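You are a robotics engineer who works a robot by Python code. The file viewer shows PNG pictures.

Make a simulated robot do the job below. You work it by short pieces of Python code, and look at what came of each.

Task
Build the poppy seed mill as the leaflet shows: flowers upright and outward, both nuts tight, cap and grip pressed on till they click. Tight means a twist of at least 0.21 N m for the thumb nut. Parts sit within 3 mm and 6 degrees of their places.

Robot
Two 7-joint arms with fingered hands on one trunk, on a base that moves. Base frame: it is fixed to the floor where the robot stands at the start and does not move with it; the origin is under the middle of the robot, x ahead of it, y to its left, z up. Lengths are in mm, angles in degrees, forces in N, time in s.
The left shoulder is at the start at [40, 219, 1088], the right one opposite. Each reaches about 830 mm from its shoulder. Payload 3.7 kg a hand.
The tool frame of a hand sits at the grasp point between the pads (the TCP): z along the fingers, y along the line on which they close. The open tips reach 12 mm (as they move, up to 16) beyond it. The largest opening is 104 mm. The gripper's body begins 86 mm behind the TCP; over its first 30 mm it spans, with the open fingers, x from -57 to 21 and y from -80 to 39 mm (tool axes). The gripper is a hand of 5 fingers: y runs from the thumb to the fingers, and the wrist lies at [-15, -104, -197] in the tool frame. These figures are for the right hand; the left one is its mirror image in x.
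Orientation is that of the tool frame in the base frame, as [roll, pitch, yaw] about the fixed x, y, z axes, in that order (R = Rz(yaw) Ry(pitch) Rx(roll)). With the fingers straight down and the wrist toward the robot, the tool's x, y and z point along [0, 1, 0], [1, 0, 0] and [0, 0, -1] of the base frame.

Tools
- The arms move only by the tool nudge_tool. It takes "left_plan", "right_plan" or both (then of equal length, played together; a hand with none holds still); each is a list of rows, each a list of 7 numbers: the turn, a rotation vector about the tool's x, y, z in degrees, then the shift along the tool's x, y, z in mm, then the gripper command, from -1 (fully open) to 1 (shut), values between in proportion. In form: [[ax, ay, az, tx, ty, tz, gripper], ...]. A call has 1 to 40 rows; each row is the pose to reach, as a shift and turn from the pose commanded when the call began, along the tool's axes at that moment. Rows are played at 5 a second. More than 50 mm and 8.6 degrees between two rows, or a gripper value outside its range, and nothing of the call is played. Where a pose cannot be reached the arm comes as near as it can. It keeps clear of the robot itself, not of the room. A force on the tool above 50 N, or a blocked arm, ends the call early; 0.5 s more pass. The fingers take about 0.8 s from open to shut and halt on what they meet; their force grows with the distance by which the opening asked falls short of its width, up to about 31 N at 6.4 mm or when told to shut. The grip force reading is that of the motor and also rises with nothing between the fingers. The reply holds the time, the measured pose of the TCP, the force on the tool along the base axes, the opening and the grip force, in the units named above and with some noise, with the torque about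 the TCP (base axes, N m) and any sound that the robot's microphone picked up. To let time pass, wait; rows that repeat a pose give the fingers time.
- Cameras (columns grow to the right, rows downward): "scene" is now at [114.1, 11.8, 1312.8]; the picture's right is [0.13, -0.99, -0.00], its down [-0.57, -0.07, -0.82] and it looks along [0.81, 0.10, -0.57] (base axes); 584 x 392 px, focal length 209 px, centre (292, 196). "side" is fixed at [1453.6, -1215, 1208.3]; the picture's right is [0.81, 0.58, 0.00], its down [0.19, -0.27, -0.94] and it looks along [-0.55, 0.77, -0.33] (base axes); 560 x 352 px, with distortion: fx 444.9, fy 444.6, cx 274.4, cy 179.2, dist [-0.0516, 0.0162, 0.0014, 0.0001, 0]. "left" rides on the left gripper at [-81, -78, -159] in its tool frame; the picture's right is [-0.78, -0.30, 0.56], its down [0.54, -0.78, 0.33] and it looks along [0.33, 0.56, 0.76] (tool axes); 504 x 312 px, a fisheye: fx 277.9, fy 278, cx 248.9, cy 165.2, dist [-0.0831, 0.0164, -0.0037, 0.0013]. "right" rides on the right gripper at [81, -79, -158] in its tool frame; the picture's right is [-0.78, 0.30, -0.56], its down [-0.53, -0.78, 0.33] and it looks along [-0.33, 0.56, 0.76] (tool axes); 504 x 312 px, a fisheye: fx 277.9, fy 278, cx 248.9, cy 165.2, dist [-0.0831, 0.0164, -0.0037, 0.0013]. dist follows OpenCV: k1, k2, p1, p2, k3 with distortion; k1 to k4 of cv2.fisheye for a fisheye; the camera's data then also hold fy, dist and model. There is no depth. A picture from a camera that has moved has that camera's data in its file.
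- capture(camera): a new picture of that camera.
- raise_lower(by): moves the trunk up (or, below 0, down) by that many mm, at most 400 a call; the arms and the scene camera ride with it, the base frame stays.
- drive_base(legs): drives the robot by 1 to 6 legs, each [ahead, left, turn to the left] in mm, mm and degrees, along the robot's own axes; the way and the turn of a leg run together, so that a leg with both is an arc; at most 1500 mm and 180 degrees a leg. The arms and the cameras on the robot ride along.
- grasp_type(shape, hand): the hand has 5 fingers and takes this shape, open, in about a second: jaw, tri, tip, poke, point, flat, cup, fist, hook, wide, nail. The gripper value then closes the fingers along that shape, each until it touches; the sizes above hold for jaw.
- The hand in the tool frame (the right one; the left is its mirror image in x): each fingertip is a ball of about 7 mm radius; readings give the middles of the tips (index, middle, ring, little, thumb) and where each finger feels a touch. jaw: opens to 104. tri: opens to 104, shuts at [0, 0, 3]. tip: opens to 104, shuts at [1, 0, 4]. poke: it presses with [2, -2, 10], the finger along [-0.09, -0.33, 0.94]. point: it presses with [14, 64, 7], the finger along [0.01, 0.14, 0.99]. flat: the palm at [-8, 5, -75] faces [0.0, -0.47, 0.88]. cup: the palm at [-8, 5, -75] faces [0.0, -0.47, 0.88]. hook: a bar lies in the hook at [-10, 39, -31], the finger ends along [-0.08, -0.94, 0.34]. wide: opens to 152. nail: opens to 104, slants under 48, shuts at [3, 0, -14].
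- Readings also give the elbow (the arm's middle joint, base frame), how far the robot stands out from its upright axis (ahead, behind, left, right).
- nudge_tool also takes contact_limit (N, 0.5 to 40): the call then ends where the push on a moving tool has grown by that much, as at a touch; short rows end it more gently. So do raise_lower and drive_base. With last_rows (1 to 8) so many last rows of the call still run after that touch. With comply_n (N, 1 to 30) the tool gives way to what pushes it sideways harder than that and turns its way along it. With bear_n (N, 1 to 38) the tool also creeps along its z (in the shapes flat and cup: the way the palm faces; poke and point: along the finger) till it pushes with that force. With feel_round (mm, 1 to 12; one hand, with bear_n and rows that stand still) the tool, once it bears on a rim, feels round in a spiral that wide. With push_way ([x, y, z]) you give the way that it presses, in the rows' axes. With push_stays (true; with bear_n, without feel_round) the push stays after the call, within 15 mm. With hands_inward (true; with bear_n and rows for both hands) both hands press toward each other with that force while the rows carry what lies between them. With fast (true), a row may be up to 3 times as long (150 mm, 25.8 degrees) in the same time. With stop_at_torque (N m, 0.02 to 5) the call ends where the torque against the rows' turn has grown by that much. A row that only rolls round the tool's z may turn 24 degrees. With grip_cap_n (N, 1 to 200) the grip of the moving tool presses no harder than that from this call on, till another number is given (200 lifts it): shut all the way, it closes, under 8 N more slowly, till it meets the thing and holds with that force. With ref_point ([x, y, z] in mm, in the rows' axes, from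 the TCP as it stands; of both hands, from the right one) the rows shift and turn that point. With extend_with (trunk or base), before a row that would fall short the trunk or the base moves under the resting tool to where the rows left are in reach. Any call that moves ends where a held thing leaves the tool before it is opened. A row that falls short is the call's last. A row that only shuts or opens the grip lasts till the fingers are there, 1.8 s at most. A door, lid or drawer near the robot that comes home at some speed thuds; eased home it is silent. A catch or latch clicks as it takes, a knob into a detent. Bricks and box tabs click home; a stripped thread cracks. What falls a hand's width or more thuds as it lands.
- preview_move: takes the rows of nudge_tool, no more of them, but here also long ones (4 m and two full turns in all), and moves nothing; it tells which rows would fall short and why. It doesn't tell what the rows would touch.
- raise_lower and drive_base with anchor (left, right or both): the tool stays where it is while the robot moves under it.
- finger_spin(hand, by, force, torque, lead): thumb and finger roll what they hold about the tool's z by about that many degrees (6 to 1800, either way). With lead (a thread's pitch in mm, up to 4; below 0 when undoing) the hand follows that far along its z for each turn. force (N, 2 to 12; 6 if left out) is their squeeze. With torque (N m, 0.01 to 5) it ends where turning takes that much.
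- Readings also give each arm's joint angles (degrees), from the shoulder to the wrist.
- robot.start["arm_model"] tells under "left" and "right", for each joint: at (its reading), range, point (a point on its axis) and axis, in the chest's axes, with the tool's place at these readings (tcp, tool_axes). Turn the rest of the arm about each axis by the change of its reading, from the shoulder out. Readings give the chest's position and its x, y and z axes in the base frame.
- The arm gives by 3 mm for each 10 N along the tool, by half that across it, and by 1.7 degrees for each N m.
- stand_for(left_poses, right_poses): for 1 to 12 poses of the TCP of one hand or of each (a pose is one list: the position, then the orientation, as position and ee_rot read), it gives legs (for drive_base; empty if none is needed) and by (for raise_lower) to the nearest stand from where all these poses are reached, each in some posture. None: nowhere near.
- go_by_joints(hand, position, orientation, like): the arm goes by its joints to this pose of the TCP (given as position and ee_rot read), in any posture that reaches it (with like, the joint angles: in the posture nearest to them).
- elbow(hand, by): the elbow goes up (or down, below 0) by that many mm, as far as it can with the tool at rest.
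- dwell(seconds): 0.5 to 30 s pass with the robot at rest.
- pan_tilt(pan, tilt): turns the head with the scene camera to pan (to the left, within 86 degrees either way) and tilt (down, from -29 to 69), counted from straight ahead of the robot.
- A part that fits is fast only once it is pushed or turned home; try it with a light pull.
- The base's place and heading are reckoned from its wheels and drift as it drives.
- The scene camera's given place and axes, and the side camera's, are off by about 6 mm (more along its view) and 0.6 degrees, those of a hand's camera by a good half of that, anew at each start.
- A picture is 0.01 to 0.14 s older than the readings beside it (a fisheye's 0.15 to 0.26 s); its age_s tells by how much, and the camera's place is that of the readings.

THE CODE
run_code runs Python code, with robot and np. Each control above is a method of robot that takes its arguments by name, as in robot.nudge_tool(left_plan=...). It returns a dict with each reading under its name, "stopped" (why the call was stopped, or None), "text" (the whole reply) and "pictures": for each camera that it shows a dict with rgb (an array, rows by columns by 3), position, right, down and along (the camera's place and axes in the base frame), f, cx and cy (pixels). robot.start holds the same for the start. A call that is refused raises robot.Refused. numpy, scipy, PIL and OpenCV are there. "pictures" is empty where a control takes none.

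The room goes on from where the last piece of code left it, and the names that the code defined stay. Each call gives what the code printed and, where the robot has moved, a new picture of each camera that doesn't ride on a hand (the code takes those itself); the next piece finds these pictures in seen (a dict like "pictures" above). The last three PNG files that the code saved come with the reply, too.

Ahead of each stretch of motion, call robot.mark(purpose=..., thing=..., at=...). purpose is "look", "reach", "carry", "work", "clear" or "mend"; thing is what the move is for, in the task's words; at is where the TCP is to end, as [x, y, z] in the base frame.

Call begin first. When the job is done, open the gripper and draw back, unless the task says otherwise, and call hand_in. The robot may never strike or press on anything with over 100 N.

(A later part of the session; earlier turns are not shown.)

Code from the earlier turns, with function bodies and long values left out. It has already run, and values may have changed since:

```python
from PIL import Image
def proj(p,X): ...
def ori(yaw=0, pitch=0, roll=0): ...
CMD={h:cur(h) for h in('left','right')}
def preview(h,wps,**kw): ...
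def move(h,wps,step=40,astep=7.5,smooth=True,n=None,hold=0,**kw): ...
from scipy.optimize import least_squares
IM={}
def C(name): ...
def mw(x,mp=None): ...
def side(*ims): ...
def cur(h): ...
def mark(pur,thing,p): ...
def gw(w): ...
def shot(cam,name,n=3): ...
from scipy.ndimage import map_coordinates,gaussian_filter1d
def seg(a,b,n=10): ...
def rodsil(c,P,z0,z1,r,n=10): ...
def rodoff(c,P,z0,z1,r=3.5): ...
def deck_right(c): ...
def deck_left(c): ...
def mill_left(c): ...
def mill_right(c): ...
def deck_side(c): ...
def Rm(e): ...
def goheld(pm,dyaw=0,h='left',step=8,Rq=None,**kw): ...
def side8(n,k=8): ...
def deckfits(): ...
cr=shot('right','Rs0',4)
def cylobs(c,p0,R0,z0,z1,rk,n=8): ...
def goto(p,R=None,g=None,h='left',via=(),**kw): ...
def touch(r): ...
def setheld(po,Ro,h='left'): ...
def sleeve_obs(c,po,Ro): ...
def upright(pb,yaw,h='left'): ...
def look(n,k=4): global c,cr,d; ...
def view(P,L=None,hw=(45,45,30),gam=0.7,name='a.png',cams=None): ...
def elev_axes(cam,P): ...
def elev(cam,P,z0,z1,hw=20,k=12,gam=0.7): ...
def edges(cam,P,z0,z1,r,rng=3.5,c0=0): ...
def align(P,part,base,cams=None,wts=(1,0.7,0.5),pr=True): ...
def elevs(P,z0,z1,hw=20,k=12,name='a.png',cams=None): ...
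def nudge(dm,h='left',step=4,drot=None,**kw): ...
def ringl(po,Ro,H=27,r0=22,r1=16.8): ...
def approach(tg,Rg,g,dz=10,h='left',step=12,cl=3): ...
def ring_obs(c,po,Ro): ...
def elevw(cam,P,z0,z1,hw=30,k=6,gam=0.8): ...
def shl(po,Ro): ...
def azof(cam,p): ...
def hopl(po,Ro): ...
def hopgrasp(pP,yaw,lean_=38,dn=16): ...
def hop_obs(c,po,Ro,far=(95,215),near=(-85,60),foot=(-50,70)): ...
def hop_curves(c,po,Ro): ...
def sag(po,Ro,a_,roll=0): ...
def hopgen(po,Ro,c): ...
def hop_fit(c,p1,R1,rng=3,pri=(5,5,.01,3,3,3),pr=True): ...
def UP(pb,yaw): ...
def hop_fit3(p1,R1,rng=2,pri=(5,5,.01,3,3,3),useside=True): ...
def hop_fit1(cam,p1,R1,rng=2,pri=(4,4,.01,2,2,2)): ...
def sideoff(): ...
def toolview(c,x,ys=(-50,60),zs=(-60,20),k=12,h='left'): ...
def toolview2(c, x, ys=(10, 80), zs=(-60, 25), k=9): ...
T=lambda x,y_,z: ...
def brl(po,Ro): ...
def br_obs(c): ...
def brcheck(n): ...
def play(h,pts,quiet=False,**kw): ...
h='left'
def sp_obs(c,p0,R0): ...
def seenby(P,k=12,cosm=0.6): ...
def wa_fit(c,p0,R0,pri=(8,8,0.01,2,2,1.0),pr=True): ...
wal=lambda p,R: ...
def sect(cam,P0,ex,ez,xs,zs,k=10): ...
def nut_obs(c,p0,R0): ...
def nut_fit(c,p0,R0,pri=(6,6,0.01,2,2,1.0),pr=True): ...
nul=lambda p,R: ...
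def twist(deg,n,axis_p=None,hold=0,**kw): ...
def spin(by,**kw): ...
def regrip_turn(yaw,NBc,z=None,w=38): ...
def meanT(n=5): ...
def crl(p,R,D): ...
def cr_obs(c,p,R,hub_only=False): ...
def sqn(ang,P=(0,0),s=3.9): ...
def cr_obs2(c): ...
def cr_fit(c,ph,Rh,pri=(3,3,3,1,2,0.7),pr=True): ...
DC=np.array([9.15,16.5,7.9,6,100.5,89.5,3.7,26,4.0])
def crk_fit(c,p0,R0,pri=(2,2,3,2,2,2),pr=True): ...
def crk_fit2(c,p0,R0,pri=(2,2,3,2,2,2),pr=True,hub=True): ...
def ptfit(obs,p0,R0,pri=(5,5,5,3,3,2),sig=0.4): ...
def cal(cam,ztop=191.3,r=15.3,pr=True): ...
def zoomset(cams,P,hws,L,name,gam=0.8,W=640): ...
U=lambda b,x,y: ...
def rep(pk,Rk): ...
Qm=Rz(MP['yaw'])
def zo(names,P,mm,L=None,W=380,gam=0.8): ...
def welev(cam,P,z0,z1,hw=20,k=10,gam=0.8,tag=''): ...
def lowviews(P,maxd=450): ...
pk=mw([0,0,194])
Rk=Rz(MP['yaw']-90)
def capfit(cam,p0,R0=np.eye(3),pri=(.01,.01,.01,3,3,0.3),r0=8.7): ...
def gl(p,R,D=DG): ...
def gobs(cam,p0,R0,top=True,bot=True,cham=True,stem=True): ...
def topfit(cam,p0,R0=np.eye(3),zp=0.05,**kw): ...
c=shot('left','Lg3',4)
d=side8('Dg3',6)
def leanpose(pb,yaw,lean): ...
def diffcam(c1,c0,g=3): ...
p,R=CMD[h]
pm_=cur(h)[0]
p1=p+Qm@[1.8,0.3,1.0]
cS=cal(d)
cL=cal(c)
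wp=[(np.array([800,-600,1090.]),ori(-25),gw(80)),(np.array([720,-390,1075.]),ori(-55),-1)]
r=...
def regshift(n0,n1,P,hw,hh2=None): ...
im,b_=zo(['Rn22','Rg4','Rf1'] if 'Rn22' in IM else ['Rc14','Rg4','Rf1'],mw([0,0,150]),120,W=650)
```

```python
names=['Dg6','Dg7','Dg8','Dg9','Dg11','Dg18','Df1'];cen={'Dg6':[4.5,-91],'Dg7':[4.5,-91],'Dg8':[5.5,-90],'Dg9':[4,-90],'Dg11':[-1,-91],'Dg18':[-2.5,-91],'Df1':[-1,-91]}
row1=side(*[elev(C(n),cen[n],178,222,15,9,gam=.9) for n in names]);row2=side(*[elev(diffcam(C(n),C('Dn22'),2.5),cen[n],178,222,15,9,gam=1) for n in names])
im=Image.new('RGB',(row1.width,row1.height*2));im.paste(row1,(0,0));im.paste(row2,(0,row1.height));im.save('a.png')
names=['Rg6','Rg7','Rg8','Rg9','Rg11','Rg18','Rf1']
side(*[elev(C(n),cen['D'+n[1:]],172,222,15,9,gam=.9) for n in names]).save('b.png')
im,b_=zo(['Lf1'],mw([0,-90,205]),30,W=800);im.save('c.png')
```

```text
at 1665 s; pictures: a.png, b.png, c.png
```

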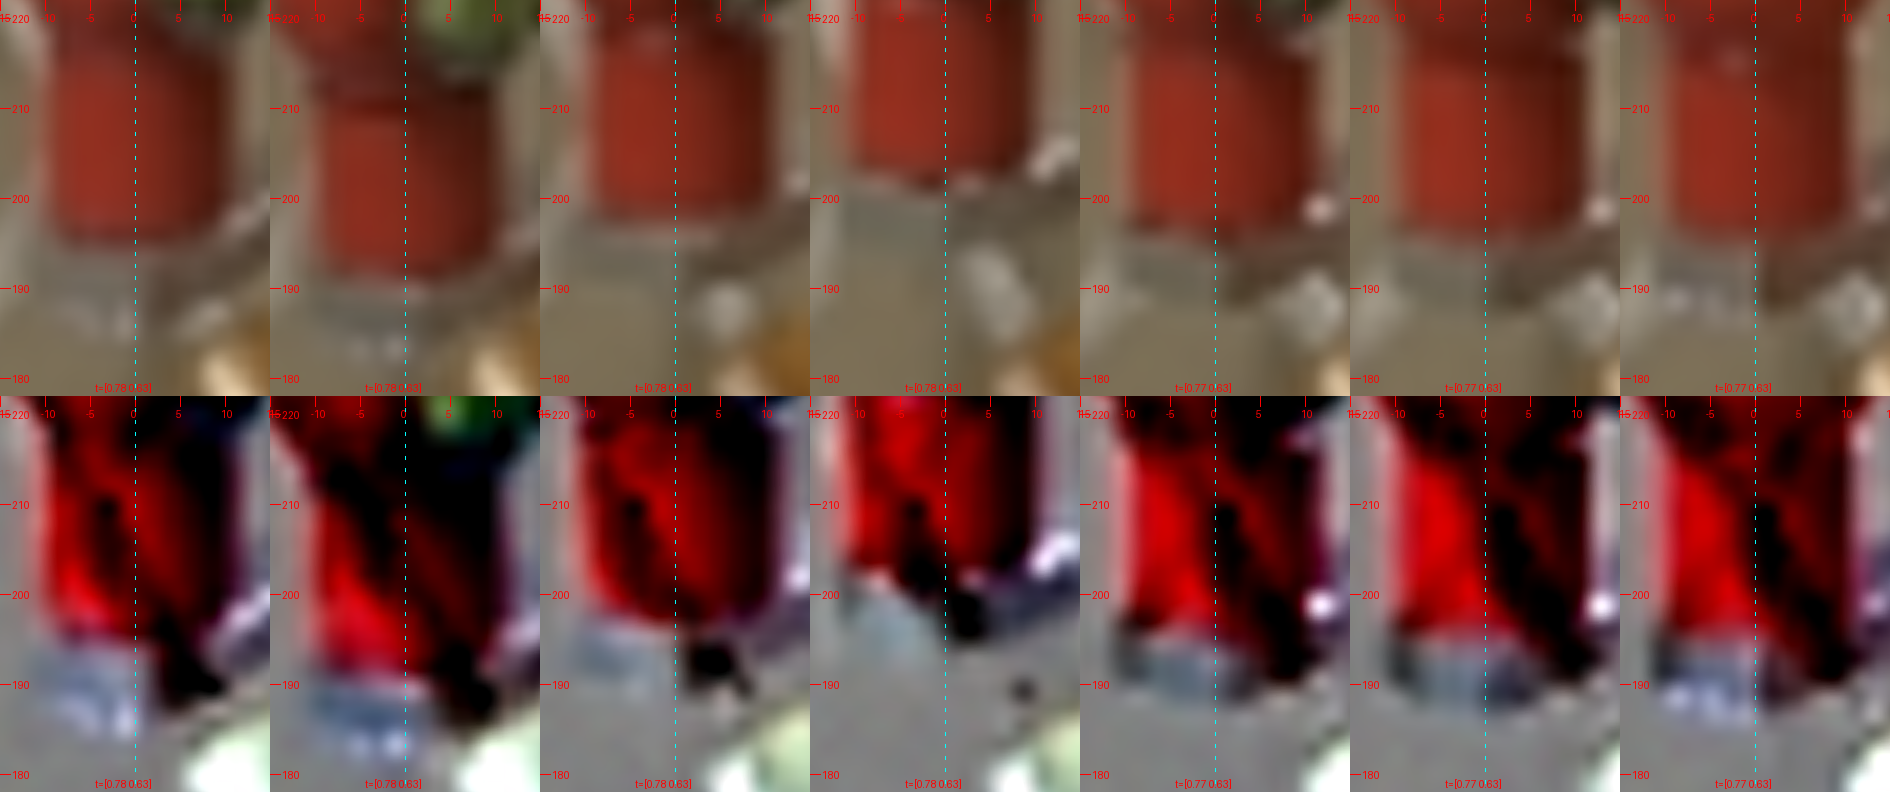

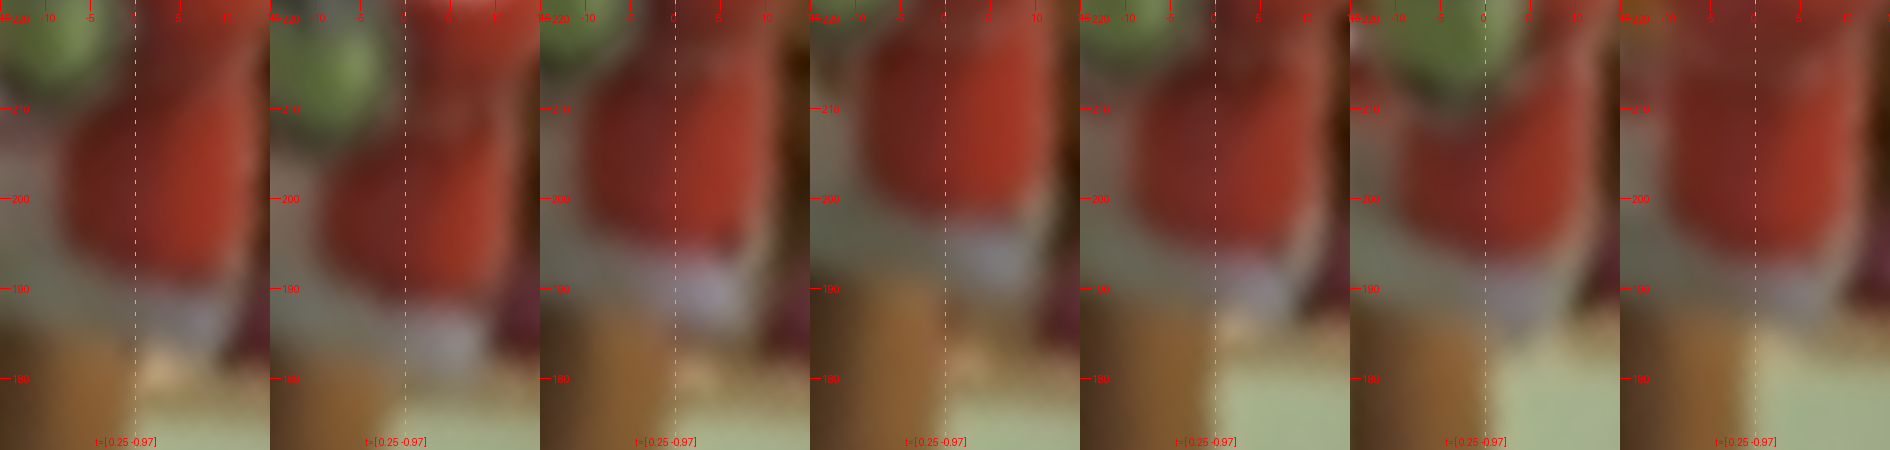

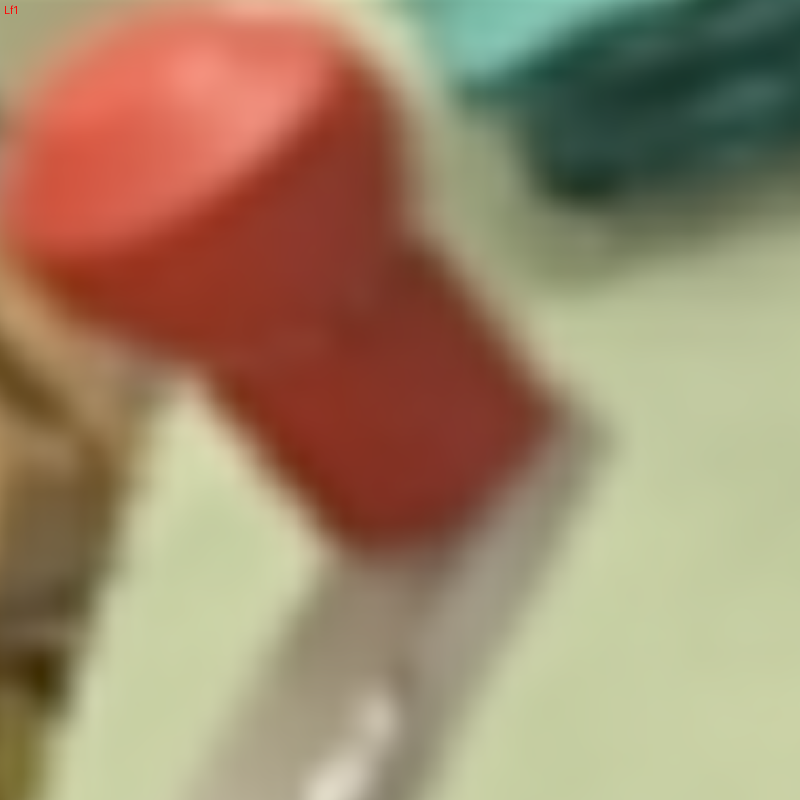

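Request:
hand_in()

```text
Handed in.
```

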